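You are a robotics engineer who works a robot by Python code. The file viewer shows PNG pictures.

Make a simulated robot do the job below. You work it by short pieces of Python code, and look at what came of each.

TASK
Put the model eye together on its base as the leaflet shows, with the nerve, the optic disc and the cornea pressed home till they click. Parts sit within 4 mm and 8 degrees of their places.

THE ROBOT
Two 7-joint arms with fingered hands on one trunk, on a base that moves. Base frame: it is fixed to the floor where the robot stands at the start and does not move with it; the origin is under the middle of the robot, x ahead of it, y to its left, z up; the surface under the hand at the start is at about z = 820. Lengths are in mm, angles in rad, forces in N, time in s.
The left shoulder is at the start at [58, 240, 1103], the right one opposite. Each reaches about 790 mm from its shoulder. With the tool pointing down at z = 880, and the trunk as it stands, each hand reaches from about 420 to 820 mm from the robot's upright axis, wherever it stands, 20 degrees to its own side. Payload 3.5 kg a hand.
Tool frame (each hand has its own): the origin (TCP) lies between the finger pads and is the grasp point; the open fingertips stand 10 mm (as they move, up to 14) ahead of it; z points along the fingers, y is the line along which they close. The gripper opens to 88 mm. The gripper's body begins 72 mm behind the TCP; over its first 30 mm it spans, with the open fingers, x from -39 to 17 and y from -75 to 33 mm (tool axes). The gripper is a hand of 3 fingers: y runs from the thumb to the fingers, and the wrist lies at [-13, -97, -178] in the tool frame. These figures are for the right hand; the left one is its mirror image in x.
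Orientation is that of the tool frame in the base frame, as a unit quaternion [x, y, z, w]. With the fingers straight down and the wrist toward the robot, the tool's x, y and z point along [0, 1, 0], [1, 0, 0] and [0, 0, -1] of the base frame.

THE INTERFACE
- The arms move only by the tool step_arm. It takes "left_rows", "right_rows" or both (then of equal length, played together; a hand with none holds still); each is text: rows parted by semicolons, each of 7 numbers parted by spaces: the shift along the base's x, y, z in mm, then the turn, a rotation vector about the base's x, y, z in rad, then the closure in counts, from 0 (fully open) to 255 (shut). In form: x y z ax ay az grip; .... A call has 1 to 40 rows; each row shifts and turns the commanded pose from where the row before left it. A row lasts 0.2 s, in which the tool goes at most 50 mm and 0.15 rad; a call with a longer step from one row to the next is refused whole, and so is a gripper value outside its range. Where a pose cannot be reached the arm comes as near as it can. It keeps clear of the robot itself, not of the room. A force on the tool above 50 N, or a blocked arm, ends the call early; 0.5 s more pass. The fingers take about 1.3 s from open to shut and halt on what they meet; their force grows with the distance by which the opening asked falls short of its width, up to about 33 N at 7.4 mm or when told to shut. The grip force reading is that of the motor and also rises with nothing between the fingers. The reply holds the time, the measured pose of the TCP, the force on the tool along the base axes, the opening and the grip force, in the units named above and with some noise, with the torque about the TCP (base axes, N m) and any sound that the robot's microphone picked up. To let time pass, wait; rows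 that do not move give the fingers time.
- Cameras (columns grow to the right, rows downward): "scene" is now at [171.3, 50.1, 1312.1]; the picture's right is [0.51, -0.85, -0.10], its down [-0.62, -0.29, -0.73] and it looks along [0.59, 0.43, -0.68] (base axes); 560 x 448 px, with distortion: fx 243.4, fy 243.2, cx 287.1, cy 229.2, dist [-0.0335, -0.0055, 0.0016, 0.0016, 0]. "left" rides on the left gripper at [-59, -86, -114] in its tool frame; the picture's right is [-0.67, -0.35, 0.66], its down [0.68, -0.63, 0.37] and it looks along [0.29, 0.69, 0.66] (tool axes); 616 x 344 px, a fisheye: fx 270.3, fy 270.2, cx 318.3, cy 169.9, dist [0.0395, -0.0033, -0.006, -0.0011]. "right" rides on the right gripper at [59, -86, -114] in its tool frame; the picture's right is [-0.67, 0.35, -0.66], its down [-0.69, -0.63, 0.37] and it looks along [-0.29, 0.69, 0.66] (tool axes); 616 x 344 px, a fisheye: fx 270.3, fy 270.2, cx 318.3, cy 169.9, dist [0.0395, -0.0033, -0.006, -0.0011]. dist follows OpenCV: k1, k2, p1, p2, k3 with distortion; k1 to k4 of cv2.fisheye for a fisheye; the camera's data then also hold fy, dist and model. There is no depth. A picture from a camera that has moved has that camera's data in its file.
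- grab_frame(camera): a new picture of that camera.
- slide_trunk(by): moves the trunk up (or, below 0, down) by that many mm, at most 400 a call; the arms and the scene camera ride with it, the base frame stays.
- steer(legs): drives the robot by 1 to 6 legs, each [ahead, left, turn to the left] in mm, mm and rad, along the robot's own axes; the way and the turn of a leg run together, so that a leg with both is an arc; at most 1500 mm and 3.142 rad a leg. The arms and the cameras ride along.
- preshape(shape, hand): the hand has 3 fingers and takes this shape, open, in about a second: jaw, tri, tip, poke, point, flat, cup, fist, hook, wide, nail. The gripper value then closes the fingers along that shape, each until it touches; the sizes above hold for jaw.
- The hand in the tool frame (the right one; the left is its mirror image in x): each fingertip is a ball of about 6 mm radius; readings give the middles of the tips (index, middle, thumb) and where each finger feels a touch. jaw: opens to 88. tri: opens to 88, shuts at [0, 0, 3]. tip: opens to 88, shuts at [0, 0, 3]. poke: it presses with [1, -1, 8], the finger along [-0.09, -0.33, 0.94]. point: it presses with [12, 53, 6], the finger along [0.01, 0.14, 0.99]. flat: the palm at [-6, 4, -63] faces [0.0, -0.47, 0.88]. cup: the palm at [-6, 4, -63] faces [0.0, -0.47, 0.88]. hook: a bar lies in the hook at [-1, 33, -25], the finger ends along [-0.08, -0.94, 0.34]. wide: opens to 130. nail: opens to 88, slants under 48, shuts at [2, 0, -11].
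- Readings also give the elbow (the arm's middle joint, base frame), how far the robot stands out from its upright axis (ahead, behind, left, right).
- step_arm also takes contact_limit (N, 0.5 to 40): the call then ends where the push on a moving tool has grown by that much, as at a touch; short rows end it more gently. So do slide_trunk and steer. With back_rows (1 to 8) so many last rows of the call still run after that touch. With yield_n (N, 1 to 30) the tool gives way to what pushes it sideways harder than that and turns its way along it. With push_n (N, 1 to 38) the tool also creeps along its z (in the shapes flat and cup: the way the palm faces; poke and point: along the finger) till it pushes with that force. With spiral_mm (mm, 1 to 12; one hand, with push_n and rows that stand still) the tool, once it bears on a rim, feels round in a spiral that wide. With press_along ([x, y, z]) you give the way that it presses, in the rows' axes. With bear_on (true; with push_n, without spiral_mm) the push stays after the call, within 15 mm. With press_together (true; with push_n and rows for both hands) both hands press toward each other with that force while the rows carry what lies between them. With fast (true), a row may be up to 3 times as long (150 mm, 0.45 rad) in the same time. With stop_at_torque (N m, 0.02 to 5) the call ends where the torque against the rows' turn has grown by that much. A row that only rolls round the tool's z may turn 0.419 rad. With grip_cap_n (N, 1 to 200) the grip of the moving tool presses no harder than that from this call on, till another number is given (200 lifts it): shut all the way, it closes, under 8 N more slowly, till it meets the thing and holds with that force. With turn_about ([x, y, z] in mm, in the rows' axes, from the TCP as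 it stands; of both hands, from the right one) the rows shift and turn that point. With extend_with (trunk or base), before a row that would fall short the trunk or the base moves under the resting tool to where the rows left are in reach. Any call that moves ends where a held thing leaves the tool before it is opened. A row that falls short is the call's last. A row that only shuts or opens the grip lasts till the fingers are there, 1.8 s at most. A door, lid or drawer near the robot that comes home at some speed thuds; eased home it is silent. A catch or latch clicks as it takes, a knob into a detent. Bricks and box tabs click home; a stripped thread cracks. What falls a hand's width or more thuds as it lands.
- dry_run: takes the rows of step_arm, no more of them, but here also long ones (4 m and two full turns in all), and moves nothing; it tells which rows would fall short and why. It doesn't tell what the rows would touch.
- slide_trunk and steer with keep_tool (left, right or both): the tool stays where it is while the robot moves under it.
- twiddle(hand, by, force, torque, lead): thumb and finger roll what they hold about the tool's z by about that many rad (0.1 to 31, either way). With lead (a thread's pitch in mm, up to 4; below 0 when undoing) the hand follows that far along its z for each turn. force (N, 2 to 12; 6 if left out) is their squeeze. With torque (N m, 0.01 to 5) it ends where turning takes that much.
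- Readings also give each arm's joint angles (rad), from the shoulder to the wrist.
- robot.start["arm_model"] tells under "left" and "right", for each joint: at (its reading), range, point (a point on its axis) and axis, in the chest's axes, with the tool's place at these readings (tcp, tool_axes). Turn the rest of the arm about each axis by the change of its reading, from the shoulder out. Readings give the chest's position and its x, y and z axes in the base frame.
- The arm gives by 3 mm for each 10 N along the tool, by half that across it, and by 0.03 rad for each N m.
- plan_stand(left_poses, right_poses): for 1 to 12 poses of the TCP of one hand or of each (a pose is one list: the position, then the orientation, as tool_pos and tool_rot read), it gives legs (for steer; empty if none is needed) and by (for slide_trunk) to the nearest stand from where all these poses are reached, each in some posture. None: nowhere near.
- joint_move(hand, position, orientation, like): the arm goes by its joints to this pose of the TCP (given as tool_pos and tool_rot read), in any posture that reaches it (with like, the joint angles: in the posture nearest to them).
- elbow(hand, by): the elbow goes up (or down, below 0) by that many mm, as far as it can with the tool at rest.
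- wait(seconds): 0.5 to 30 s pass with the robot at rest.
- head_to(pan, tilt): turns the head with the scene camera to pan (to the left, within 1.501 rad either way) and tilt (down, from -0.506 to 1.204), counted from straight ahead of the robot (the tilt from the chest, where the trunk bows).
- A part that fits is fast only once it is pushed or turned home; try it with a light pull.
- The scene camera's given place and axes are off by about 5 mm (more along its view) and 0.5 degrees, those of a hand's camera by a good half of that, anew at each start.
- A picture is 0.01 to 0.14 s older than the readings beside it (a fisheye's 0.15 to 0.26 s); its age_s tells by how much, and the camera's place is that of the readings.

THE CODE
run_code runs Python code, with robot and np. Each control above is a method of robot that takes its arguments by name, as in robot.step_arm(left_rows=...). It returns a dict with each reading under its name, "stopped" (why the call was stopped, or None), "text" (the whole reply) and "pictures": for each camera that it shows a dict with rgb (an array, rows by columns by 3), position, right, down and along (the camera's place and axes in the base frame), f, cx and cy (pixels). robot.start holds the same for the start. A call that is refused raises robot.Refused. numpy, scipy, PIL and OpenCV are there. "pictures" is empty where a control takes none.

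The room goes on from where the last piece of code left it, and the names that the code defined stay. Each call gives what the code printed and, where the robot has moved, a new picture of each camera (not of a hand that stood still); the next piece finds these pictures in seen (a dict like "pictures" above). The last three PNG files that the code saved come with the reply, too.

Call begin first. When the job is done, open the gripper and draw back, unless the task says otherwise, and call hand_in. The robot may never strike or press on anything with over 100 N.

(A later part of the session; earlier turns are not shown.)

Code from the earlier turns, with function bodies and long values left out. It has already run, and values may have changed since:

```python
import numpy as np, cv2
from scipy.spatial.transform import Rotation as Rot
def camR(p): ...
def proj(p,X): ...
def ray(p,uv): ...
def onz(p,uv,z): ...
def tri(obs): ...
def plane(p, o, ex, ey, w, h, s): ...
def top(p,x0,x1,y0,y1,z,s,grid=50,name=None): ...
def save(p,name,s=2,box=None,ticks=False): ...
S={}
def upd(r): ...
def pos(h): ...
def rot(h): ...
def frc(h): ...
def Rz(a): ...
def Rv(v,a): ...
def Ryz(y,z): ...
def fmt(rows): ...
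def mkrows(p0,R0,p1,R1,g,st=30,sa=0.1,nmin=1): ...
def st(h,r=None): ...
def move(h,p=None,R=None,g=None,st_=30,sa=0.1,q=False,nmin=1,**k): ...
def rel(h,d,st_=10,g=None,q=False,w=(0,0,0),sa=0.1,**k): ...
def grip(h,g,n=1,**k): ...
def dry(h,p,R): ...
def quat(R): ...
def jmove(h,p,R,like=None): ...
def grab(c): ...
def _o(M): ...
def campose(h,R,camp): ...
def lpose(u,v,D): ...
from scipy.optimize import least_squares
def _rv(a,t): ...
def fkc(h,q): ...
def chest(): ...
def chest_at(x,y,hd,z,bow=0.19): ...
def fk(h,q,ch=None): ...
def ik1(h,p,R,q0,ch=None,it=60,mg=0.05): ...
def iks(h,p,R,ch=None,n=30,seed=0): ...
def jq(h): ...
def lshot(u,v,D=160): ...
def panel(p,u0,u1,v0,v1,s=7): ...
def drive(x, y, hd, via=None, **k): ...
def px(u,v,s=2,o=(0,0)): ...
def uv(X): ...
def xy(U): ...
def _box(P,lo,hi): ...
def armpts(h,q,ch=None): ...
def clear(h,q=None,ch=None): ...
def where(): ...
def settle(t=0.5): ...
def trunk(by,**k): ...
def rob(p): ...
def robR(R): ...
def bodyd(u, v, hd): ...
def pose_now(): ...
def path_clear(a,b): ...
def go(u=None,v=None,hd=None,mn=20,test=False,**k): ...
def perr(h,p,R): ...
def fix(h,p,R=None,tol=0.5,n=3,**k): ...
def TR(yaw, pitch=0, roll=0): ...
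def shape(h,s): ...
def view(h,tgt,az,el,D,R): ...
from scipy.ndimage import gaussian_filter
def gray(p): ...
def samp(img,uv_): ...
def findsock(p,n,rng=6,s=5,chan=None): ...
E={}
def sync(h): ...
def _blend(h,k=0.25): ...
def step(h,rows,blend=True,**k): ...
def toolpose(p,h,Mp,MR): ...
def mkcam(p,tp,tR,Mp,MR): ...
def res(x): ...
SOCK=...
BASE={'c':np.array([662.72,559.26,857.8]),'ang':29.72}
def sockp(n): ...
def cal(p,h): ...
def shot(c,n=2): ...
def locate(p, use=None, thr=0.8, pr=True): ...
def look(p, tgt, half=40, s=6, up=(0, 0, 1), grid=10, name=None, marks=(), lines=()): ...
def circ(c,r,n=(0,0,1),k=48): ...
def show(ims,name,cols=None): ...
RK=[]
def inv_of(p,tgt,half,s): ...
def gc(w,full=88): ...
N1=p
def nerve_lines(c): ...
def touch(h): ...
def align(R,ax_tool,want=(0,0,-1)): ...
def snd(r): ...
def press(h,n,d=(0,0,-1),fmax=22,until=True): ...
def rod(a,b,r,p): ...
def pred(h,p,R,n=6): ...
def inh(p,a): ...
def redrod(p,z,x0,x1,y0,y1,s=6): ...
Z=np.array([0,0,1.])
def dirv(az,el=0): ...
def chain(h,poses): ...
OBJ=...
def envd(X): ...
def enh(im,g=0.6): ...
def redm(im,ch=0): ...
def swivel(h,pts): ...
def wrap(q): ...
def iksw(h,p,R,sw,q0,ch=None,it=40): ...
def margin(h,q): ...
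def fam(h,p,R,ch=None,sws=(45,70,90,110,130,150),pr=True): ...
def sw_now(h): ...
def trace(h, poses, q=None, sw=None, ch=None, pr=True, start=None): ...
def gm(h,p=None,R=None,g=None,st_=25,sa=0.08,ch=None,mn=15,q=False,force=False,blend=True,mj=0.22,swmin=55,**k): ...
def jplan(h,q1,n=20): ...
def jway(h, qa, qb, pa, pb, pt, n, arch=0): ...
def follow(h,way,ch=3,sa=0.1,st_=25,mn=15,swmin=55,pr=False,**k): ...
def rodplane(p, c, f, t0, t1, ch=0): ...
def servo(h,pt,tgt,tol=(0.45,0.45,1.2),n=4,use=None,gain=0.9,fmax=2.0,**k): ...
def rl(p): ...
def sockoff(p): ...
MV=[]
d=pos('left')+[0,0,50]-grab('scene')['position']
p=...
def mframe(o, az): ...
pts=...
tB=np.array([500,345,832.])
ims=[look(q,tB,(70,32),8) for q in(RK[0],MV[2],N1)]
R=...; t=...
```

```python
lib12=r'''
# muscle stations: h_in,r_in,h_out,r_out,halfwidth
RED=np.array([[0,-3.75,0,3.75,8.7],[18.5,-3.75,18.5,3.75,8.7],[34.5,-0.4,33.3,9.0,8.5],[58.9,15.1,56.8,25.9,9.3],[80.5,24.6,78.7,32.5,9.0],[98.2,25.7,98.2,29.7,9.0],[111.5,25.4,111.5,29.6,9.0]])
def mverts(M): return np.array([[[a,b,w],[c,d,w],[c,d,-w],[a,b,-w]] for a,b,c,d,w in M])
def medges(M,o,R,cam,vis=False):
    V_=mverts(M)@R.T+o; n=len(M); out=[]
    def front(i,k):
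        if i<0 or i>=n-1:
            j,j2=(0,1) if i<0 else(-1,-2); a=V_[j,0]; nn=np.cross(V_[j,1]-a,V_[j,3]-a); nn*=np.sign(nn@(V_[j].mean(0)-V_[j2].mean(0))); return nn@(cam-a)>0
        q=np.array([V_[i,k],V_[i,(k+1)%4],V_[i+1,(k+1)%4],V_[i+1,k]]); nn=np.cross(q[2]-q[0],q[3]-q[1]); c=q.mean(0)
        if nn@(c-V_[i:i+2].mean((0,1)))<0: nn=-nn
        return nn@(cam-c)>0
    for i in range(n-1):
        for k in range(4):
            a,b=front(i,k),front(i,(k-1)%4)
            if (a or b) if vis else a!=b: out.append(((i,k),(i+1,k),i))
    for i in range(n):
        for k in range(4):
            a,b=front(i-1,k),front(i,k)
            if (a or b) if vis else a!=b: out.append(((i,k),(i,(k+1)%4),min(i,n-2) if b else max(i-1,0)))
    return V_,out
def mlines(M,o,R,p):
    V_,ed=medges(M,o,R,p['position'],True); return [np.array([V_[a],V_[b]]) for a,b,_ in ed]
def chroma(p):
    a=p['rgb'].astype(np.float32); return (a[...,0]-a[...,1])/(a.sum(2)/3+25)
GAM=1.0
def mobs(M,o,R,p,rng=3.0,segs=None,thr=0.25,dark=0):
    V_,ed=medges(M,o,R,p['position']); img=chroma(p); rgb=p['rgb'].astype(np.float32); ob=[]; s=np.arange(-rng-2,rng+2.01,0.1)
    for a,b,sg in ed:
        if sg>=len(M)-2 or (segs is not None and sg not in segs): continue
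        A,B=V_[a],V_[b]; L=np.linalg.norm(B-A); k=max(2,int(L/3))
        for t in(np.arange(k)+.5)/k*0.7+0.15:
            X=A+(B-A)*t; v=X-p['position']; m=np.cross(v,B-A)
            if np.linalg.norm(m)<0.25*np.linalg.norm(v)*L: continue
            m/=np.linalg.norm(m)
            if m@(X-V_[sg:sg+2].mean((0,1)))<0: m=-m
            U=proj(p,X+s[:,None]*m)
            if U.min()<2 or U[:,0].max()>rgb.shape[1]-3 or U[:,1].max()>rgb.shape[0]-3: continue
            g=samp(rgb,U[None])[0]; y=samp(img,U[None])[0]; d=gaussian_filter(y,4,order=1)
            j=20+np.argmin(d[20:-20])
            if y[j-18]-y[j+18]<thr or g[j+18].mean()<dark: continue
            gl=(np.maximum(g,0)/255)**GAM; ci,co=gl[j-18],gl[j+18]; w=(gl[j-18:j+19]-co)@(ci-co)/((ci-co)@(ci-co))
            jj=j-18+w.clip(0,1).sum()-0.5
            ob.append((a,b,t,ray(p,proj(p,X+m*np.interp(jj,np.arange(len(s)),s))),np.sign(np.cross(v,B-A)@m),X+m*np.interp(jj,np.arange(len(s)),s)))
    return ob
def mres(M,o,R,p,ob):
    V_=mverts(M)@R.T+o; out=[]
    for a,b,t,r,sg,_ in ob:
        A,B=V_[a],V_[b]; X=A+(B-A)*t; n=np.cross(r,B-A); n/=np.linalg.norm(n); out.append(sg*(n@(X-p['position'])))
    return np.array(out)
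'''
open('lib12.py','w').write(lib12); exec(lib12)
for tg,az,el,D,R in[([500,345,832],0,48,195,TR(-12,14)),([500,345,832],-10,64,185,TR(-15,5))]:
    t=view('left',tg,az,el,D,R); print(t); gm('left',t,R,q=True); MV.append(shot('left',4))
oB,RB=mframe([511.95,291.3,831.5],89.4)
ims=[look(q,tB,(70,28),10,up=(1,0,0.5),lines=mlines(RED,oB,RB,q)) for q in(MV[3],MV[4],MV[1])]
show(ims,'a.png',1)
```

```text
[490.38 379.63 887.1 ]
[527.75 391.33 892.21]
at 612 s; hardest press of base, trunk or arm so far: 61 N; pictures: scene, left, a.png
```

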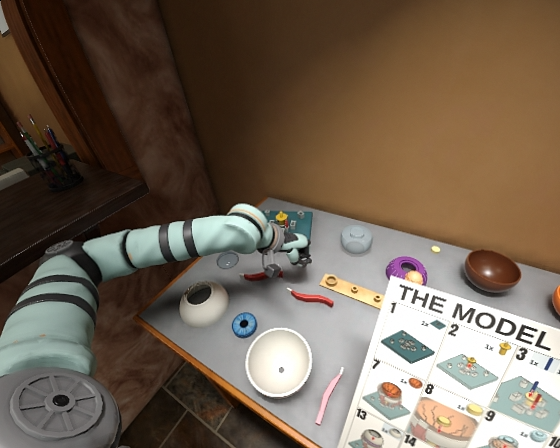

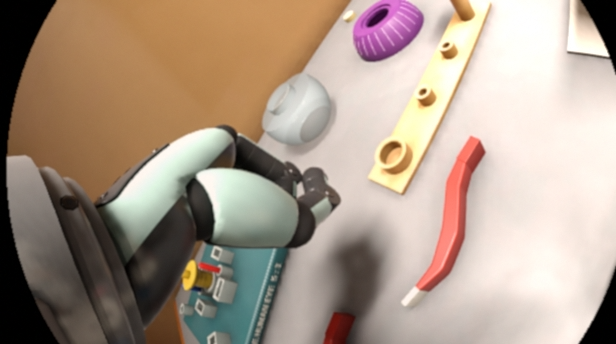

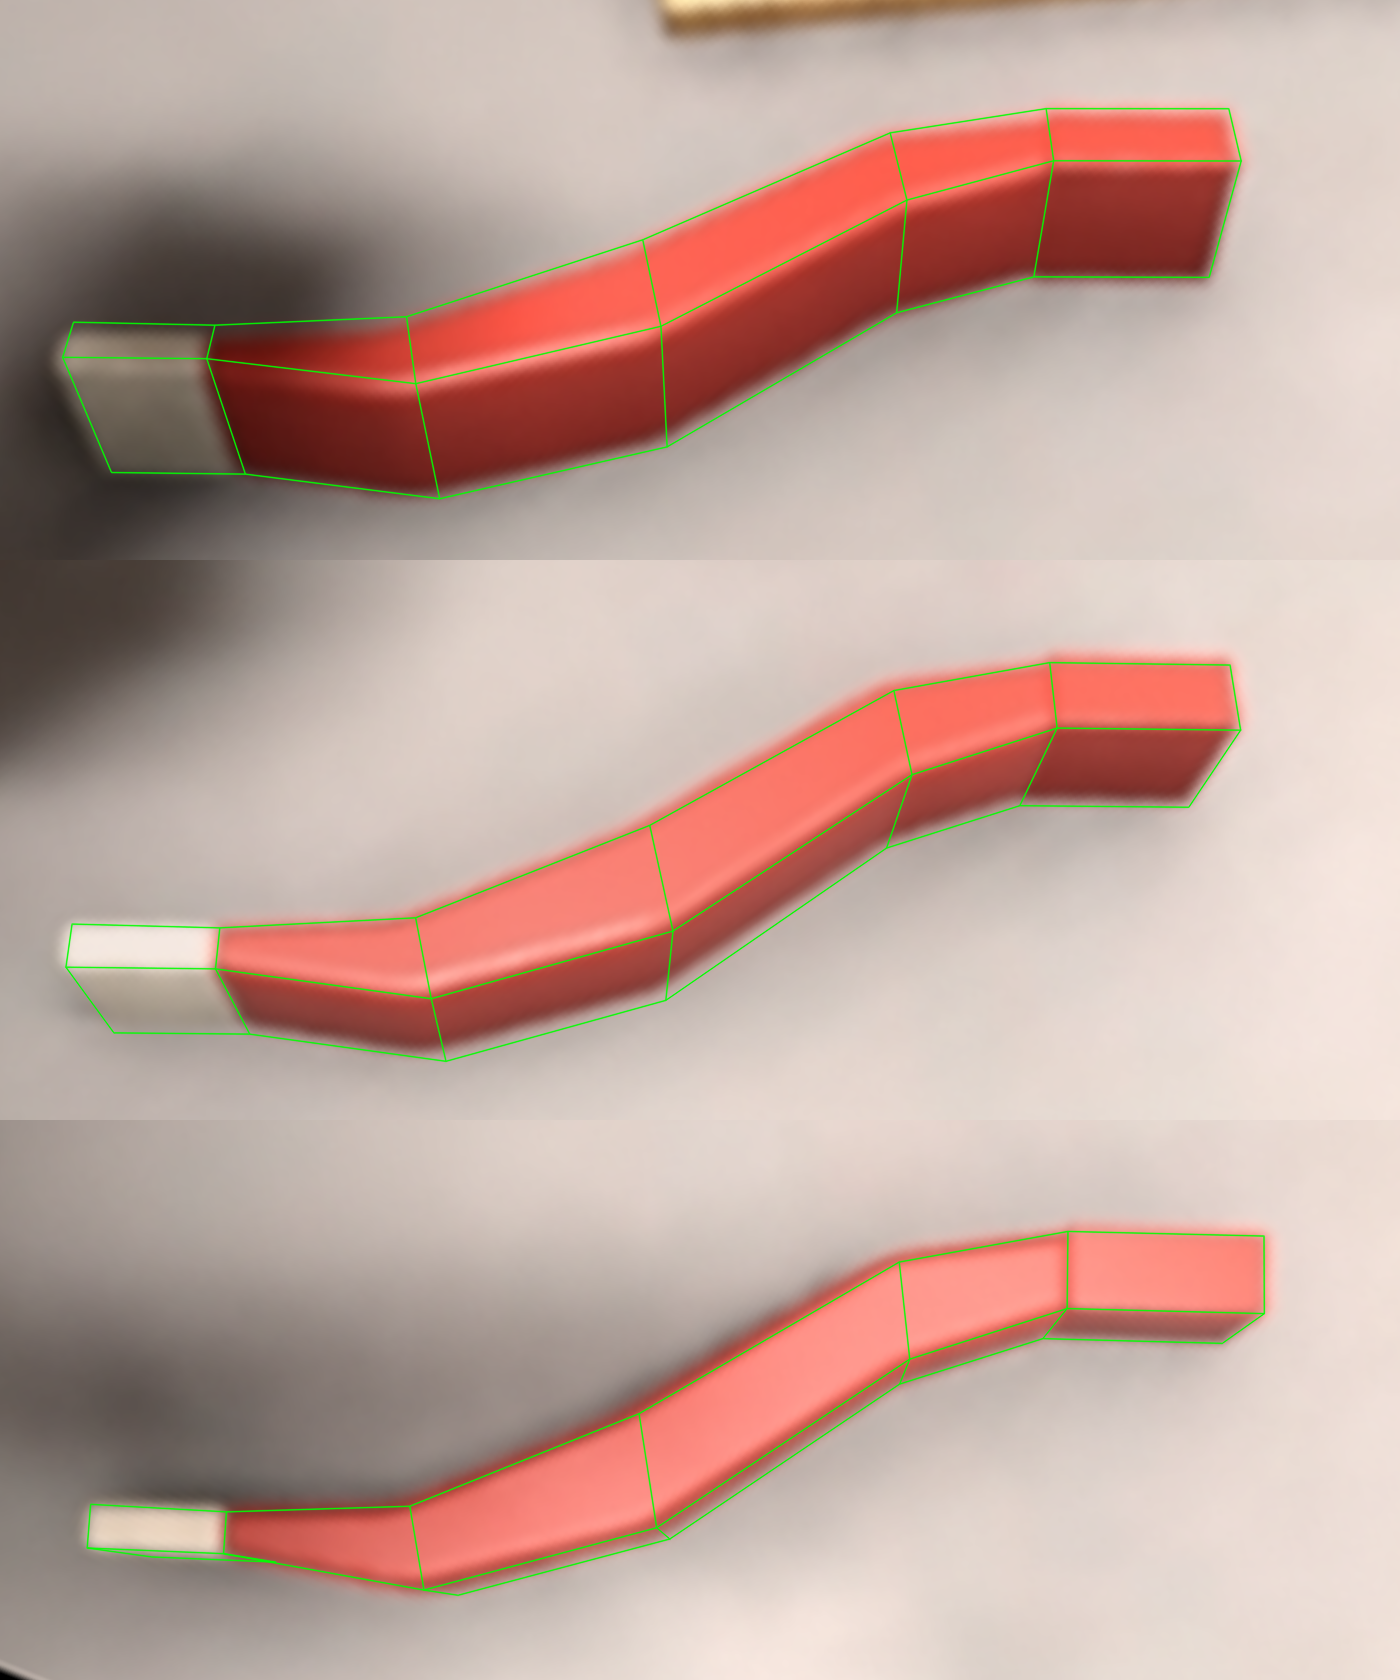

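```python
views=[(MV[1],'B'),(MV[3],'B'),(MV[4],'B'),(MV[2],'B'),(RK[0],'B'),(MV[0],'A'),(MV[2],'A'),(MV[4],'A')]
cams=[MV[0],MV[1],MV[2],MV[3],MV[4],RK[0]]; ci=lambda p:[i for i,c in enumerate(cams) if c is p][0]
RED0=RED.copy()
def unpack(x):
    M=RED0.copy(); M[:2,1]-=x[0]; M[:2,3]+=x[0]; M[:2,4]+=x[1]; M[2:6]+=x[2:22].reshape(4,5); M[6,[1,3,4]]=M[5,[1,3,4]]; M[6,[0,2]]+=x[17]
    z=831.5+x[22]; P={'B':mframe([511.95+x[23],291.3+x[24],z],89.4+x[25]),'A':mframe([516.9+x[26],445.3+x[27],z],113+x[28])}
    return M,P,x[29:].reshape(-1,3)
x=np.zeros(29+3*len(cams))
for it in range(4):
    M,P_,dc=unpack(x); obs=[mobs(M,P_[k][0]-dc[ci(p)],P_[k][1],p,rng=3 if it<2 else 1.5) for p,k in views]
    def res(x):
        M,P_,dc=unpack(x)
        return np.concatenate([x[:2]/1,x[2:22]/0.7,x[22:29]/5,dc.ravel()/0.55]+[mres(M,P_[k][0]-dc[ci(p)],P_[k][1],p,ob)/0.4 for (p,k),ob in zip(views,obs)])
    s=least_squares(res,x,loss='soft_l1'); x=s.x
M,P_,dc=unpack(x); print(M,P_['A'][0],P_['B'][0],113+x[28],89.4+x[25],dc,[len(o) for o in obs],np.std(s.fun[47:])*0.4)
RED=M; MA=P_['A']; MB=P_['B']
show([look(p,P_[k][0]+P_[k][1]@[55,15,0],(70,35),6,up=-P_[k][1][:,1]+0.5*Z,lines=mlines(M,P_[k][0]-dc[ci(p)],P_[k][1],p)) for p,k in views[:3]+views[5:]],'a.png',2)
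```

```text
[[  0.    -3.94   0.     3.94   8.4 ]
 [ 18.5   -3.94  18.5    3.94   8.4 ]
 [ 35.81  -0.97  33.31   9.21   7.39]
 [ 59.64  14.89  57.4   25.79   8.44]
 [ 81.23  24.85  80.41  32.93   7.98]
 [ 98.19  25.73  98.26  30.25   7.6 ]
 [111.49  25.73 111.49  30.25   7.6 ]] [517.09 444.47 831.25] [512.45 291.43 831.25] 112.87784274073817 89.38276847566863 [[-0.41 -0.54 -0.09]
 [ 0.36  0.24 -1.05]
 [-0.25 -0.32  0.39]
 [ 0.4  -0.04  0.34]
 [-0.27  0.14 -0.08]
 [ 0.17  0.47  0.05]] [72, 72, 72, 72, 46, 72, 62, 20] 0.18403522538179026
at 612 s; hardest press of base, trunk or arm so far: 61 N; pictures: a.png
```

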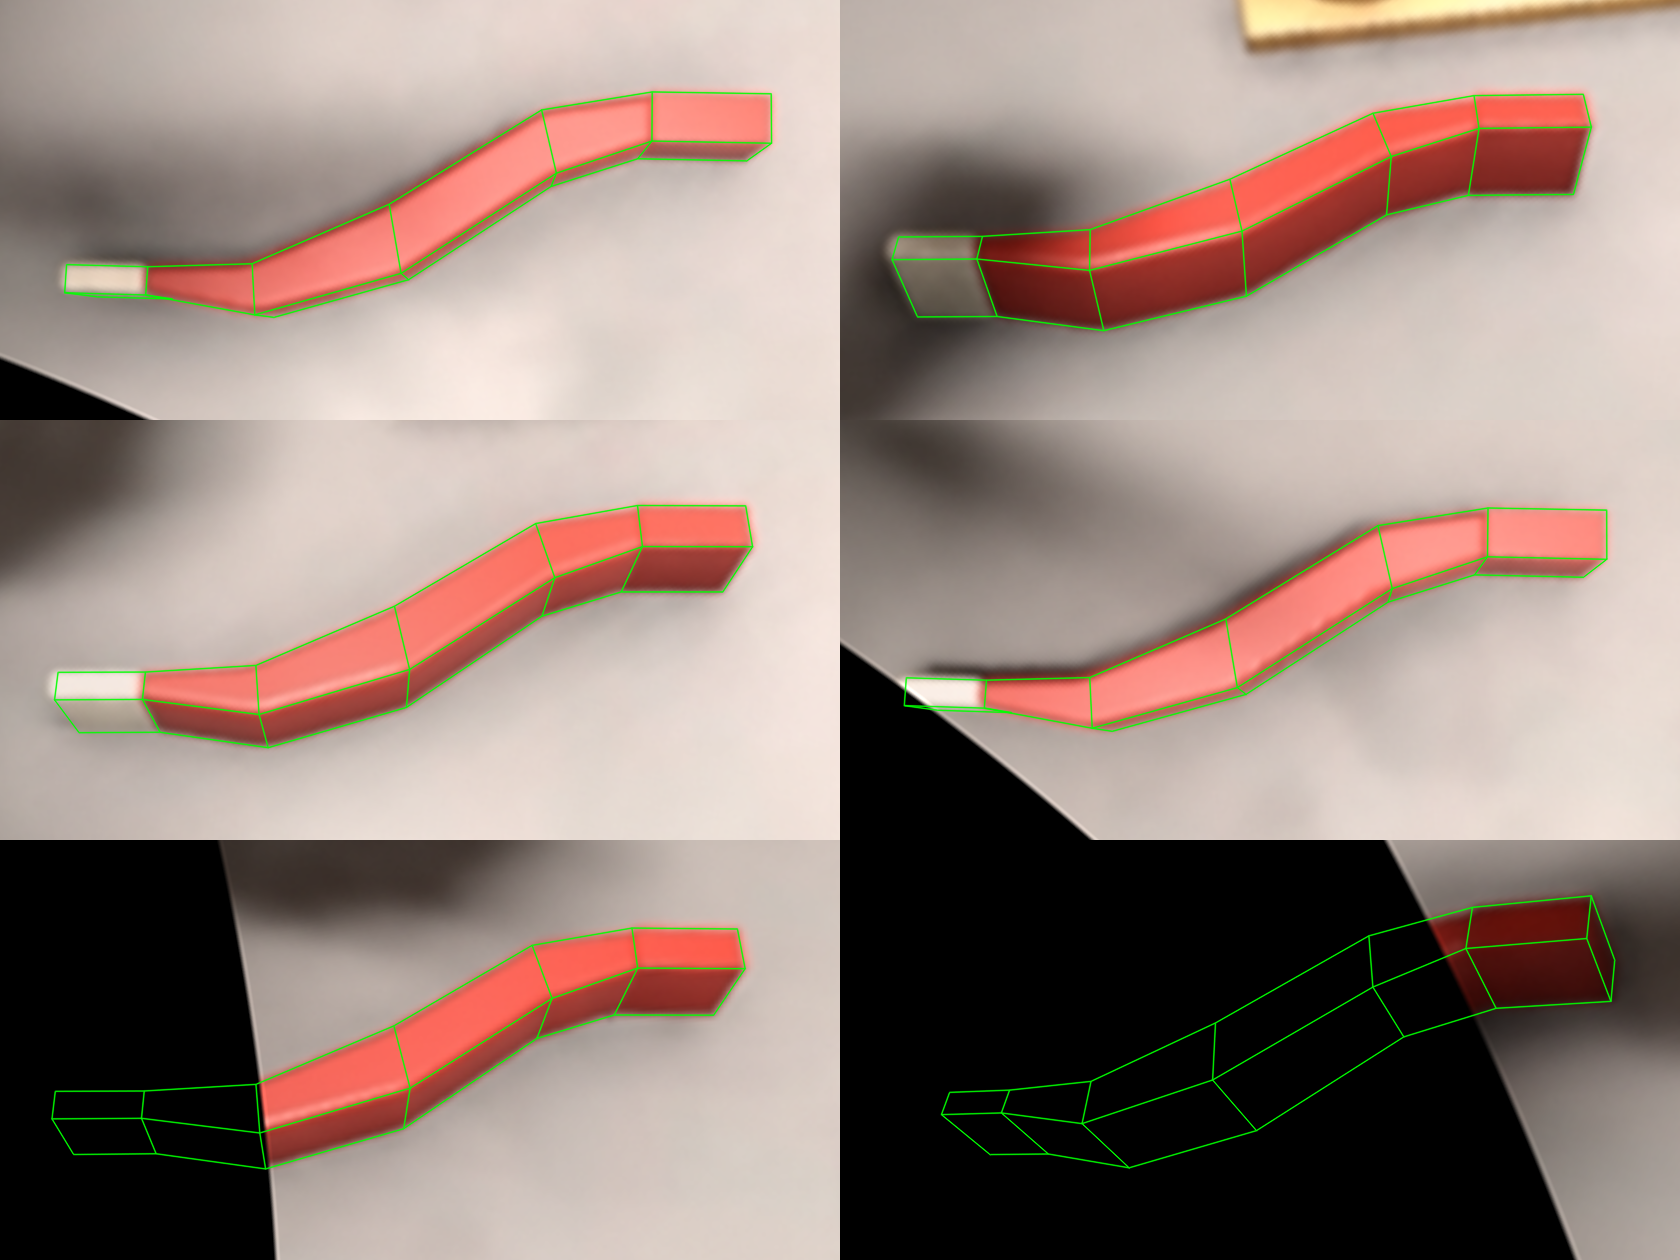

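```python
ZT=822.7
def grasp_m(typ,side,al):
    # tool axes in the muscle's frame (h,o,t); side +1: from the +t side
    a=np.radians(al); z=np.array([-np.sin(a),0,-side*np.cos(a)]); return Ryz([0,typ,0],z)
def sock_m(n,depth=17):
    az=SOCK[n][1]+BASE['ang']; o=dirv(az); return sockp(n)-depth*Z,np.array([Z,o,np.cross(Z,o)]).T
gm_pt=np.array([102,28,1.5]); PJ=np.array([0,0,3.])
def tpose(mp,Rg,g=gm_pt):
    R=mp[1]@Rg; return mp[0]+mp[1]@g-R@PJ,R
def desc(R): return 'y az %.0f z az %.0f el %.0f'%(np.degrees(np.arctan2(R[1,1],R[0,1])),np.degrees(np.arctan2(R[1,2],R[0,2])),np.degrees(np.arcsin(R[2,2])))
OBJ['eye']=([662.7,559.3],20,903)
def brief(h,p,R,ch=None,sws=(75,105)):
    o=[x for x in fam(h,p,R,ch,sws=sws,pr=False) if x[3]>0.1]
    print(desc(R)); 
    for b,sw,q,m,c in o: print('    b%+d sw%d'%(b,sw),q,'m %.2f'%m,c)
for nm,mp,typ,side in[('pickA',MA,-1,1),('pickB',MB,-1,1),('m180 N',sock_m('m180'),-1,1),('m90 N',sock_m('m90'),-1,1),('m0 P',sock_m('m0'),1,1),('m180 flip N',sock_m('m180'),-1,-1),('m270 flip N',sock_m('m270'),-1,-1),('m270 flip P',sock_m('m270'),1,-1),('m0 flip P',sock_m('m0'),1,-1)]:
    print(nm,end=': '); brief('left',*tpose(mp,grasp_m(typ,side,38)))
```

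```text
pickA: y az 23 z az -67 el -52
    b-1 sw75 [-0.08  1.11  0.1   1.85  1.65 -0.81  0.69] m 0.67 ('sclera2', -6)
    b-1 sw105 [-0.01  1.51 -0.28  1.85  1.84 -0.32  0.54] m 0.66 ('sclera2', -6)
    b+1 sw75 [-0.08  1.11  0.1   1.85 -1.92  0.81 -2.87] m 0.13 ('sclera2', -6)
    b+1 sw105 [-0.01  1.51 -0.28  1.85 -1.46  0.32 -2.77] m 0.24 ('sclera2', -6)
pickB: y az -1 z az -91 el -52
    b-1 sw75 [ 0.29  1.13 -0.3   1.89  1.75 -0.86  0.58] m 0.63 ('sclera2', 19)
    b-1 sw105 [ 0.71  1.47 -0.99  1.91  2.01 -0.35  0.32] m 0.61 ('sclera2', 19)
m180 N: y az 30 z az 120 el -38
    b-1 sw75 [ 1.25  0.8  -0.93  1.37  1.16 -2.43  1.48] m 0.44 ('vit', 90)
    b-1 sw105 [ 1.59  0.92 -1.53  1.38  1.45 -2.15  1.61] m 0.71 ('vit', 90)
    b+1 sw75 [ 1.25  0.8  -0.93  1.37  2.45  2.43  2.76] m 0.24 ('vit', 90)
m90 N: y az -60 z az 30 el -38
    b-1 sw75 [ 0.69  1.24 -0.37  1.39  1.88 -0.75 -1.39] m 0.98 ('ledge', 56)
    b-1 sw105 [ 1.12  1.49 -1.17  1.41  2.47 -0.38 -1.82] m 0.39 ('ledge', 68)
    b+1 sw75 [ 0.69  1.24 -0.37  1.39 -1.65  0.75  1.36] m 1.12 ('ledge', 56)
    b+1 sw105 [ 1.12  1.49 -1.17  1.41 -0.86  0.38  1.13] m 1.07 ('ledge', 68)
m0 P: y az 30 z az -60 el -38
    b-1 sw75 [ 1.23  0.95 -0.79  0.48  2.45 -0.95  0.24] m 0.41 ('eye', 87)
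    b+1 sw75 [ 1.23  0.95 -0.79  0.47 -1.19  0.95  2.87] m 0.14 ('eye', 87)
    b+1 sw105 [ 1.36  1.01 -1.38  0.48 -0.55  0.86  2.75] m 0.25 ('eye', 87)
m180 flip N: y az 30 z az -60 el -38
    b-1 sw75 [ 0.58  1.23 -0.32  1.51  1.81 -0.72  0.9 ] m 1.00 ('ledge', 53)
    b-1 sw105 [ 1.01  1.51 -1.09  1.54  2.37 -0.31  0.47] m 0.49 ('ledge', 60)
    b+1 sw75 [ 0.58  1.23 -0.32  1.51 -1.7   0.72 -2.61] m 0.39 ('ledge', 53)
    b+1 sw105 [ 1.01  1.51 -1.1   1.54 -0.92  0.31 -2.84] m 0.16 ('ledge', 60)
m270 flip N: y az 120 z az 30 el -38
    b-1 sw75 [ 1.28  0.71 -0.97  1.22  1.02 -2.25 -2.66] m 0.34 ('sclera2', 102)
    b-1 sw105 [ 1.58  0.8  -1.54  1.23  1.36 -2.04 -2.5 ] m 0.50 ('vit', 102)
    b+1 sw75 [ 1.28  0.71 -0.97  1.22  2.55  2.25 -1.14] m 0.31 ('sclera2', 102)
m270 flip P: y az -60 z az 30 el -38
    b-1 sw75 [ 0.96  1.1  -0.65  1.44  1.45 -0.69 -0.93] m 1.07 ('ledge', 93)
    b-1 sw105 [ 1.39  1.29 -1.41  1.46  1.55 -0.27 -0.86] m 1.06 ('eye', 92)
    b+1 sw75 [ 0.96  1.1  -0.65  1.44 -2.05  0.69  1.86] m 0.81 ('ledge', 93)
    b+1 sw105 [ 1.39  1.29 -1.41  1.45 -1.72  0.27  2.13] m 0.87 ('eye', 92)
m0 flip P: y az 30 z az 120 el -38
at 612 s; hardest press of base, trunk or arm so far: 61 N; pictures: none, as the robot has not moved
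```

```python
def mfit(M,p,o,R,pr=(3,3,3,0.05,0.05,0.05),c=None,segs=None,its=(4,3,2,1.5),dark=0,extra=None,thr=0.25):
    # pose fit; prior about point c (muscle frame), in muscle axes
    c=np.zeros(3) if c is None else np.array(c,float); pr=np.array(pr,float)
    def ps(x):
        R2=R@Rot.from_rotvec(x[3:]).as_matrix(); return o+R@(c+x[:3])-R2@c,R2
    x=np.zeros(6)
    for rng in its:
        ob=mobs(M,*ps(x),p,rng=rng,segs=segs,dark=dark,thr=thr)
        s=least_squares(lambda x:np.r_[x/pr,mres(M,*ps(x),p,ob)/0.4],x,loss='soft_l1',x_scale=pr); x=s.x
    print('mfit n',len(ob),'rms %.2f'%(np.std(s.fun[6:])*0.4),'shift',x[:3],'rot',np.degrees(x[3:]))
    mfit.ob=ob
    return ps(x)
gm('left',[520,400,940],TR(-5,0),q=True)
shape('left','jaw'); grip('left',gc(22))
gm_pt=np.array([102,28,2.3]); RgN=grasp_m(-1,1,38)
t,R=tpose(MB,RgN,gm_pt)
gm('left',t+[0,-10,90],R)
gm('left',t+30*Z,R,st_=10)
p=shot('left',3); MB2=mfit(RED,p,*MB,pr=(3,3,0.3,.002,.002,.05),dark=70)
look(p,MB[0]+MB[1]@[60,15,0],(75,50),8,name='a.png',lines=mlines(RED,*MB2,p),marks=[o[5] for o in mfit.ob]);
```

```text
jaw 82.0 [[-4.6, 43.2, 3.7], [9.2, 46.4, 4.3], [-3.2, -47.5, 2.5]]
left p=[521.1 400.7 941. ] F=[ 0.2  0.7 -0.2] T=[0.   0.01 0.01] open=19.0 ff=0.0
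err 1.4 mm 0.3 deg q [ 0.5   1.48 -0.46  2.05  1.87 -0.71  0.76] sw 91 ('ledge', 31) left p=[485.5 386.9 926.2] F=[-0.7 -0.7 -0.2] T=[-0.01 -0.01  0.01] open=19.9 ff=0.0
err 1.5 mm 0.3 deg q [ 0.42  1.36 -0.5   1.96  1.83 -0.66  0.6 ] sw 89 ('ledge', 34) left p=[484.4 396.3 865.4] F=[-0.5 -0.1  0.7] T=[-0.03  0.02  0.  ] open=19.9 ff=0.0
mfit n 68 rms 0.12 shift [ 1.25 -0.32 -0.22] rot [-0.05  0.    0.11]
at 623 s; hardest press of base, trunk or arm so far: 61 N; pictures: scene, left, a.png
```

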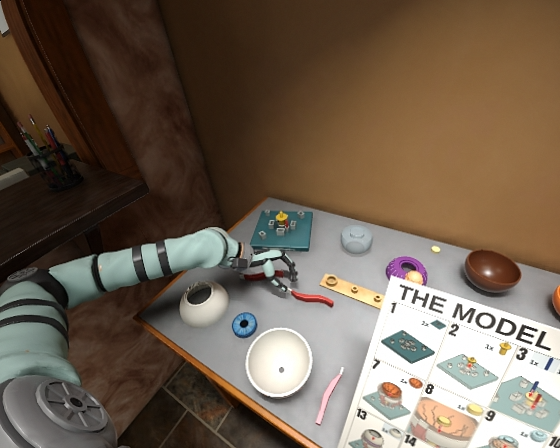

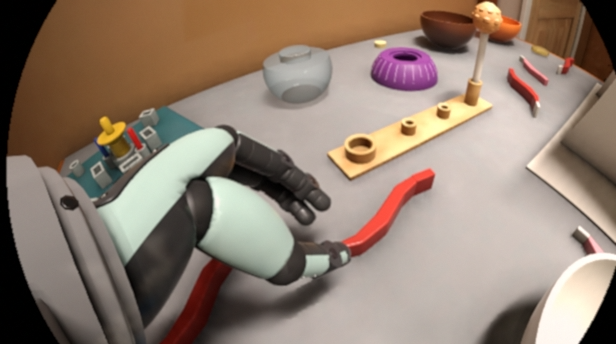

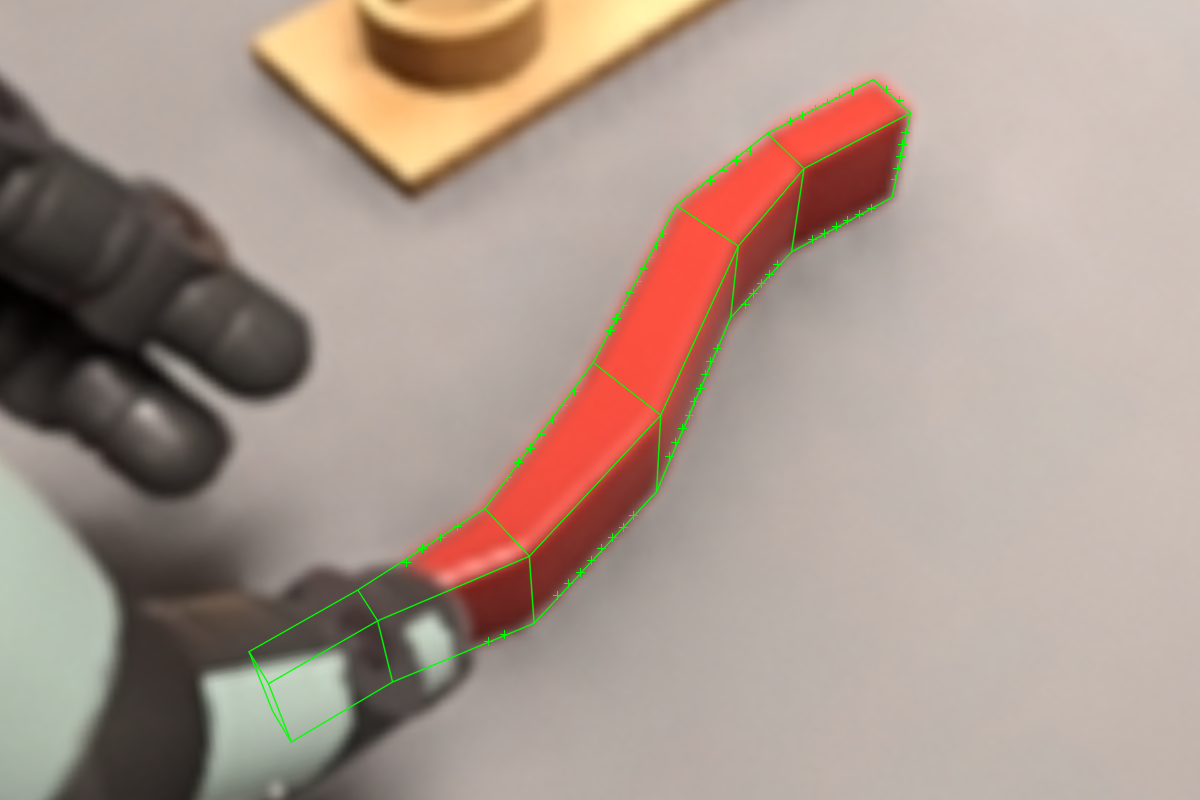

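```python
gm_pt=np.array([99.5,28,2.3])
t,R=tpose(MB,RgN,gm_pt); t=t+[0,0.6,0]
gm('left',t+6*Z,R,st_=5,contact_limit=3,q=True)
r=rel('left',[0,0,-6],st_=1,contact_limit=2.5)
p0=shot('left',3); m0=mfit(RED,p0,*MB,pr=(3,3,0.3,.002,.002,.05),dark=70); print('pinch in muscle',m0[1].T@(inh(p0,PJ)-m0[0]))
grip('left',255,grip_cap_n=8); settle(1.0); st('left'); print(touch('left'))
def toH(p,m): return p['tR'].T@(m[0]-p['tp']),p['tR'].T@m[1]
def toW(p,m): return p['tp']+p['tR']@m[0],p['tR']@m[1]
HM=toH(p0,m0); HM0=HM
def inhand(p,M=None,pr=(1.5,1,1.5,0.1,0.1,0.1),g=None,**k):
    global HM
    M=RED if M is None else M; g=gm_pt if g is None else g
    m=mfit(M,p,*toW(p,HM),pr=pr,c=g,**k); HM=toH(p,m)
    print('   foot in tool',HM[0],'rot vs grasp',np.degrees(Rot.from_matrix(HM0[1].T@HM[1]).as_rotvec()),'pinch',HM[1].T@(PJ-HM[0])); return m
rel('left',[0,0,10],st_=3)
ims=[]
for i in range(2):
    settle(1.0); p=shot('left',3); m=inhand(p,its=(8,5,3,1.5),dark=70); ims.append(look(p,m[0]+m[1]@[60,15,0],(75,50),6,lines=mlines(RED,*m,p)))
show(ims,'a.png')
```

```text
left p=[483.6 393.8 834.2] F=[0.1 0.1 0.7] T=[ 0.02  0.   -0.03] open=19.9 ff=0.0
mfit n 73 rms 0.12 shift [ 0.85  0.67 -0.54] rot [-0.02 -0.01  0.07]
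pinch in muscle [98.63 28.96  2.37]
left p=[483.7 393.7 834.4] F=[-0.5 -0.2  1.5] T=[0.   0.02 0.  ] open=0.0 ff=7.8
left p=[483.5 393.8 834.5] F=[-0.4  0.   1.1] T=[-0.01 -0.01  0.01] open=0.0 ff=7.7
['left_fingertips: [[-6.4, 3.5, 4.2], [10.0, 6.9, 3.4], [0.7, -8.6, 2.6]]', 'left_touch: [[-5.4, -0.5, 4.1], [9.7, 1.4, 2.9], [-0.7, -4.3, 4.1]]']
left p=[485.4 393.1 846. ] F=[-0.1  0.  -0.9] T=[-0.03 -0.02 -0.03] open=0.0 ff=8.5
mfit n 59 rms 0.76 shift [ 0.24  2.59 -0.03] rot [-5.91 -2.93 -5.72]
   foot in tool [-75.74  16.73  69.29] rot vs grasp [-5.91 -2.93 -5.72] pinch [98.56 26.27  2.28]
mfit n 60 rms 0.74 shift [0.25 0.34 0.67] rot [-0.02 -0.25  0.15]
   foot in tool [-75.64  16.66  68.88] rot vs grasp [-5.94 -3.16 -5.56] pinch [98.3  25.93  1.62]
at 633 s; hardest press of base, trunk or arm so far: 61 N; pictures: scene, left, a.png
```

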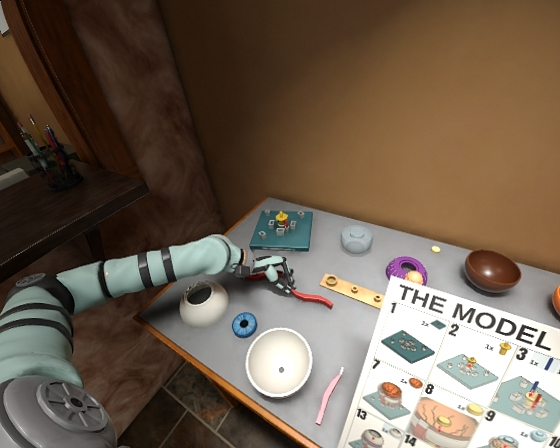

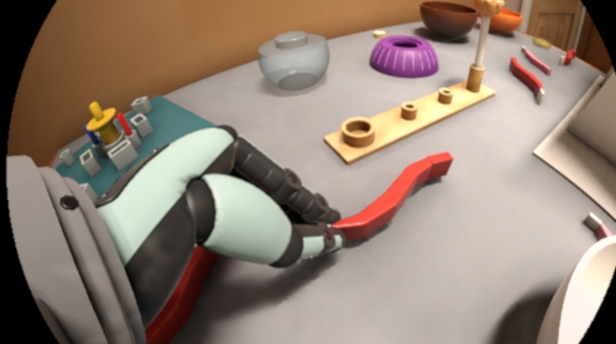

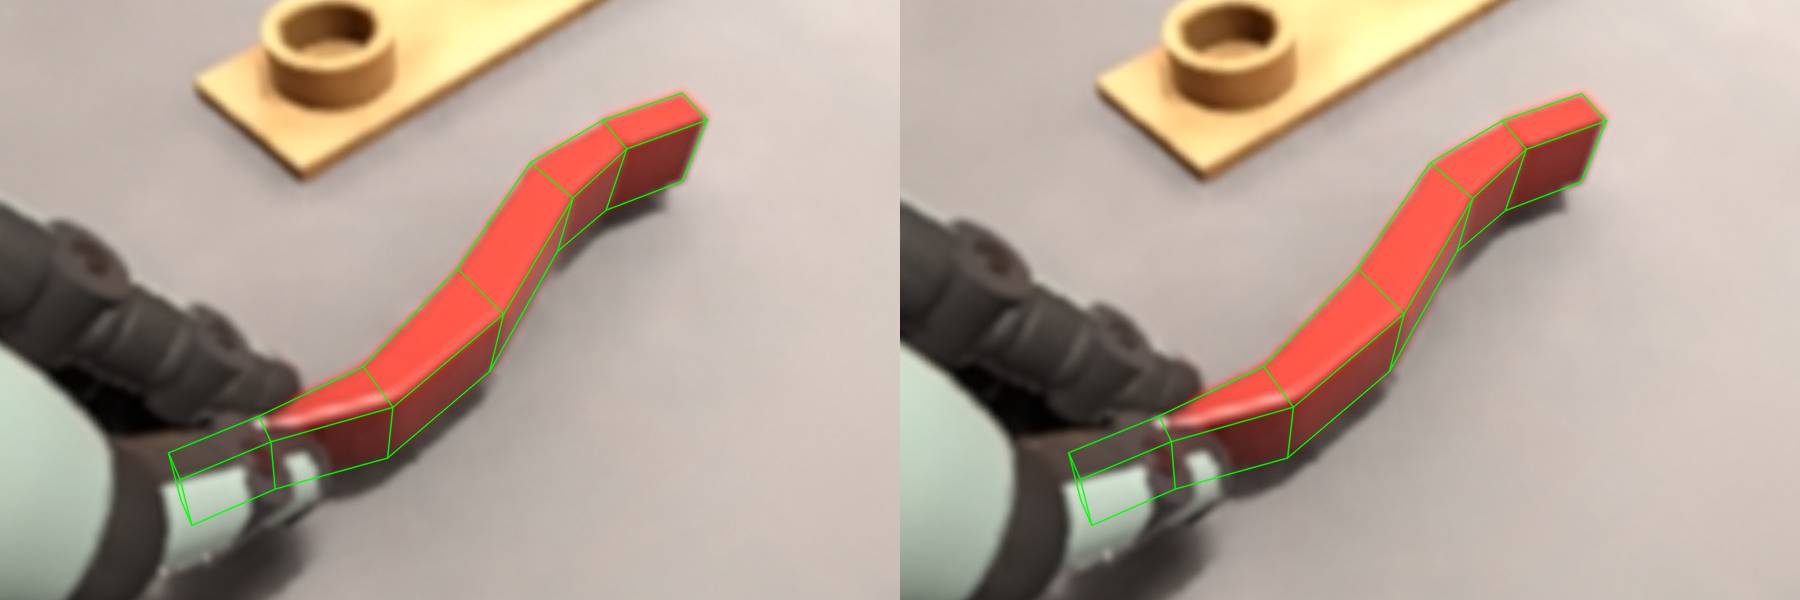

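```python
def tool_for(mp):  # tool pose that puts the held part at pose mp
    R=mp[1]@HM[1].T; return mp[0]-R@HM[0],R
gm('left',pos('left')+[25,0,90],st_=15,q=True)
SM=sock_m('m180',0)
t,R=tool_for((SM[0]+[-50,-45,25],SM[1])); print(t)
gm('left',t,R,sa=0.07)
p=shot('left',3); m=inhand(p,its=(10,6,3,1.5),dark=40); print(touch('left'))
look(p,m[0]+m[1]@[55,15,0],(50,70),7,name='a.png',lines=mlines(RED,*m,p),marks=[o[5] for o in mfit.ob]);
```

```text
[561.77 480.72 984.94]
Traceback (most recent call last):
  File "code98", line 7, in <module>
    gm('left',t,R,sa=0.07)
    ~~^^^^^^^^^^^^^^^^^^^^
Exception: plan: (-0.35, 6) ('ledge', 39) e=0.026 q=[ 1.43  0.94 -1.18  1.65  2.18 -3.22  2.57]
at 636 s; hardest press of base, trunk or arm so far: 61 N; pictures: scene, left
```

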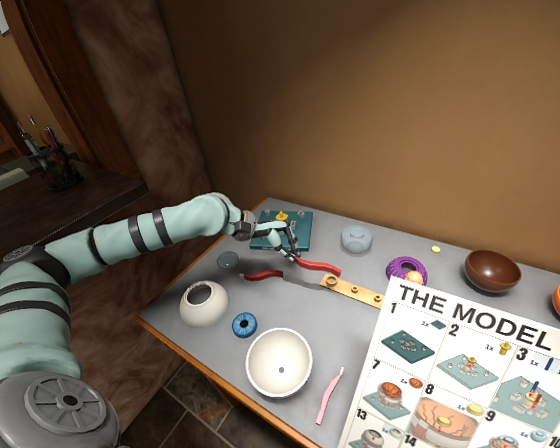

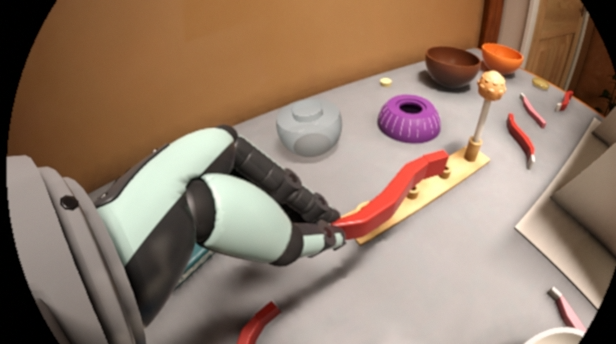

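```python
print(sw_now('left'),jq('left'))
for d in([0,0,-17],[0,0,10],[-15,-10,15]):
    t,R=tool_for((SM[0]+d,SM[1])); print(d,t,end=' '); brief('left',t,R,sws=(80,95,110,125))
```

```text
87.34568925043415 [ 0.59  1.42 -0.48  1.96  1.94 -0.8   0.73]
[0, 0, -17] [611.77 525.72 942.94] y az 36 z az 121 el -42
    b-1 sw80 [ 1.3   0.81 -1.03  1.33  1.24 -2.44  1.69] m 0.42 ('vit', 77)
    b-1 sw95 [ 1.47  0.87 -1.33  1.34  1.4  -2.31  1.76] m 0.55 ('vit', 77)
    b-1 sw110 [ 1.65  0.89 -1.64  1.33  1.51 -2.14  1.79] m 0.72 ('vit', 77)
    b-1 sw125 [ 1.82  0.85 -1.95  1.33  1.61 -1.94  1.79] m 0.62 ('vit', 77)
[0, 0, 10] [611.77 525.72 969.94] y az 36 z az 121 el -42
    b-1 sw80 [ 1.34  0.83 -1.02  1.35  1.31 -2.5   1.7 ] m 0.36 ('vit', 99)
    b-1 sw95 [ 1.51  0.9  -1.32  1.36  1.45 -2.36  1.76] m 0.50 ('vit', 99)
    b-1 sw110 [ 1.7   0.91 -1.64  1.35  1.56 -2.17  1.78] m 0.69 ('vit', 98)
    b-1 sw125 [ 1.88  0.88 -1.95  1.35  1.65 -1.97  1.77] m 0.61 ('vit', 98)
    b+1 sw80 [ 1.34  0.83 -1.02  1.35  2.48  2.5   2.87] m 0.13 ('vit', 99)
[-15, -10, 15] [596.77 515.72 974.94] y az 36 z az 121 el -42
    b-1 sw80 [ 1.33  0.86 -1.01  1.45  1.44 -2.65  1.84] m 0.21 ('vit', 110)
    b-1 sw95 [ 1.51  0.93 -1.32  1.45  1.55 -2.47  1.87] m 0.39 ('vit', 110)
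    b-1 sw110 [ 1.71  0.95 -1.64  1.45  1.63 -2.25  1.87] m 0.61 ('vit', 110)
    b-1 sw125 [ 1.91  0.91 -1.96  1.45  1.7  -2.03  1.85] m 0.61 ('vit', 110)
    b+1 sw80 [ 1.33  0.86 -1.01  1.45  2.37  2.65  2.77] m 0.21 ('vit', 110)
at 636 s; hardest press of base, trunk or arm so far: 61 N; pictures: none, as the robot has not moved
```

```python
def setsw(h,sw):
    q=jq(h); s0=sw_now(h)
    if abs(s0-sw)<4: return
    p,R,pts=fk(h,q)
    for s in np.linspace(s0,sw,6)[1:]: q,e=iksw(h,p,R,s,q)
    dz=fk(h,q)[2][3][2]-pts[3][2]
    r=upd(robot.elbow(hand=h,by=float(dz))); print('elbow',round(dz),r['stopped'],'sw %.0f'%sw_now(h),jq(h),min(clear(h).items(),key=lambda x:x[1]))
def slerp(R0,R1,t): return Rot.from_rotvec(Rot.from_matrix(R1@R0.T).as_rotvec()*t).as_matrix()@R0
t,R=tool_for((SM[0]+[-6,-4,14],SM[1]))
gm('left',[570,490,985],slerp(rot('left'),R,0.5),sa=0.07)
setsw('left',118)
gm('left',t+[0,0,8],R,sa=0.07)
p=locate(shot('left',3)); m=inhand(p,its=(10,6,3,1.5),dark=40)
look(p,m[0]+m[1]@[45,15,0],(50,70),7,name='a.png',lines=mlines(RED,*m,p),marks=[o[5] for o in mfit.ob]);
```

```text
err 2.8 mm 0.1 deg q [ 1.24  1.32 -0.85  1.78  1.62 -1.69  1.38] sw 85 ('ledge', 89) left p=[571.1 492.6 985.1] F=[0.1 0.4 0.3] T=[0.02 0.01 0.  ] open=0.0 ff=7.9
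elbow 123 None sw 118 [ 2.08  1.4  -2.    1.79  1.67 -1.13  1.34] ('ledge', 184)
err 0.8 mm 0.2 deg q [ 2.06  0.84 -2.21  1.42  1.76 -1.82  1.78] sw 138 ('vit', 115) left p=[605.7 521.1 981.5] F=[ 0.6 -0.2 -0.9] T=[-0.01  0.01  0.02] open=0.0 ff=7.3
locate ['m270', 'p1', 'p2'] shift [0.03 0.29 0.62] [ 0.04  0.04 -0.04] rms px 0.10
mfit n 58 rms 0.38 shift [-0.36 -0.83  0.31] rot [ 3.62 -0.87 -3.3 ]
   foot in tool [-74.37  11.66  72.22] rot vs grasp [-2.28 -4.38 -8.71] pinch [98.72 26.66  1.4 ]
at 647 s; hardest press of base, trunk or arm so far: 61 N; pictures: scene, left, a.png
```

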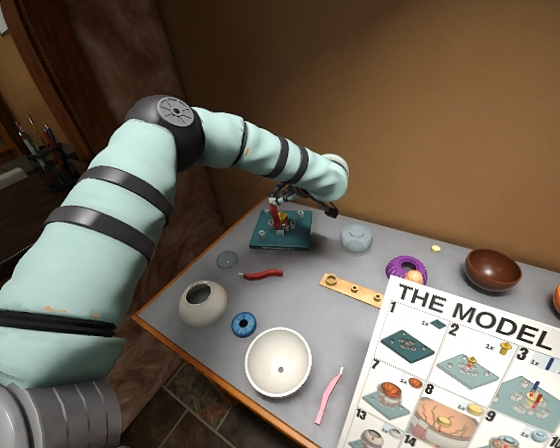

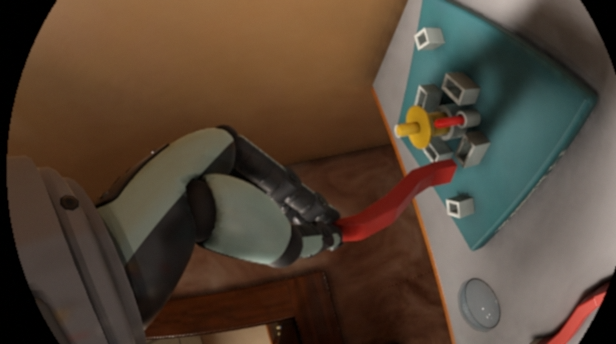

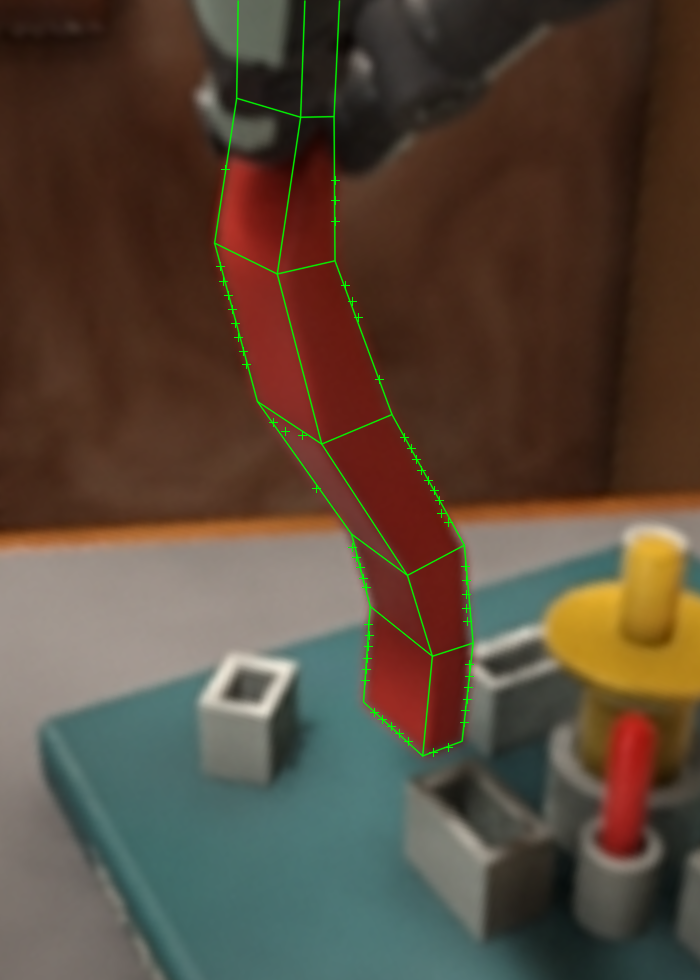

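```python
def socklines(n):
    o,R=sock_m(n,0); d=SOCK[n][3]; return [np.array([o+R@[0,a*sa_,b*sb] for sa_,sb in((1,1),(1,-1),(-1,-1),(-1,1),(1,1))]) for a,b in((d[0],d[1]),(d[2],d[3]))]
def mrel(m,n):
    o,R=sock_m(n,0); return R.T@(m[0]-o),np.degrees(Rot.from_matrix(R.T@m[1]).as_rotvec())
def mservo(n,off,M=None,it=3,tol=0.4,tilt=(0,0,0),use=None,refit=True,**k):
    o,R=sock_m(n,0); want=(o+R@np.array(off,float),R@Rot.from_rotvec(np.radians(tilt)).as_matrix())
    for i in range(it+1):
        settle(0.5); F=np.array(S['left_mean force'])
        p=locate(shot('left',2),pr=False,use=use); m=inhand(p,M,pr=(0.4,0.7,0.4,0.1,0.1,0.1),its=(3,1.5),dark=30,**k) if refit else toW(p,HM)
        d,a=mrel(m,n); print('foot (h,o,t)',d,'tilt',a,'F',F)
        e=d-off; ea=a-tilt
        if (abs(e[0])<1.0 and np.abs(e[1:]).max()<tol and np.abs(ea).max()<1.2) or i==it or np.linalg.norm(F)>2: break
        t,Rt=tool_for(want); dR=Rt@p['tR'].T
        if np.abs(ea).max()<1.2: gm('left',E['left'][0]+(want[0]-m[0]),q=True,blend=False)
        else: gm('left',E['left'][0]+(t-p['tp']),dR@E['left'][1],q=True,blend=False,sa=0.04,st_=8)
    return p,m
def mshow(p,m,n,M=None,name='a.png',scene=True):
    M=RED if M is None else M; c=sockp(n)+6*Z
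    ims=[enh(look(p,c,22,12),0.8),enh(look(p,c,22,12,lines=mlines(M,*m,p)+socklines(n)),0.8)]
    if scene:
        s=shot('scene',4); ims.append(look(s,c,44,6,lines=mlines(M,*m,s)+socklines(n)[:1]))
    show(ims,name)
p,m=mservo('m180',[5,0,0])
mshow(p,m,'m180')
```

```text
mfit n 62 rms 0.28 shift [-0.12  0.13 -0.01] rot [0.3 1.  0.9]
   foot in tool [-75.41  13.04  70.95] rot vs grasp [-1.94 -3.38 -7.81] pinch [98.83 26.54  1.41]
foot (h,o,t) [21.2  10.88 -1.23] tilt [ 3.97  0.06 -2.18] F [-0.14  0.06 -0.21]
mfit n 63 rms 0.40 shift [-0.23 -0.02  0.04] rot [ 0.78  0.87 -0.04]
   foot in tool [-76.37  12.9   70.25] rot vs grasp [-1.1  -2.57 -7.84] pinch [99.07 26.55  1.39]
foot (h,o,t) [ 4.97 -0.27  1.13] tilt [ 0.52  0.64 -0.26] F [-0.1  -0.16 -0.17]
mfit n 65 rms 0.45 shift [-0.02  0.04 -0.03] rot [-0.81 -1.57  2.73]
   foot in tool [-74.29  17.83  71.34] rot vs grasp [-2.08 -4.05 -5.11] pinch [99.   26.54  1.41]
foot (h,o,t) [ 6.59 -4.13 -2.61] tilt [-0.26 -0.97  2.42] F [-0.29  0.32 -0.37]
mfit n 68 rms 0.55 shift [-0.12 -0.14  0.05] rot [-0.85 -0.83 -0.34]
   foot in tool [-73.77  17.45  72.22] rot vs grasp [-2.95 -4.85 -5.46] pinch [99.11 26.7   1.35]
foot (h,o,t) [ 4.23  0.57 -0.15] tilt [-0.52 -0.47 -0.18] F [-0.09 -0.18 -0.04]
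at 654 s; hardest press of base, trunk or arm so far: 61 N; pictures: scene, left, a.png
```

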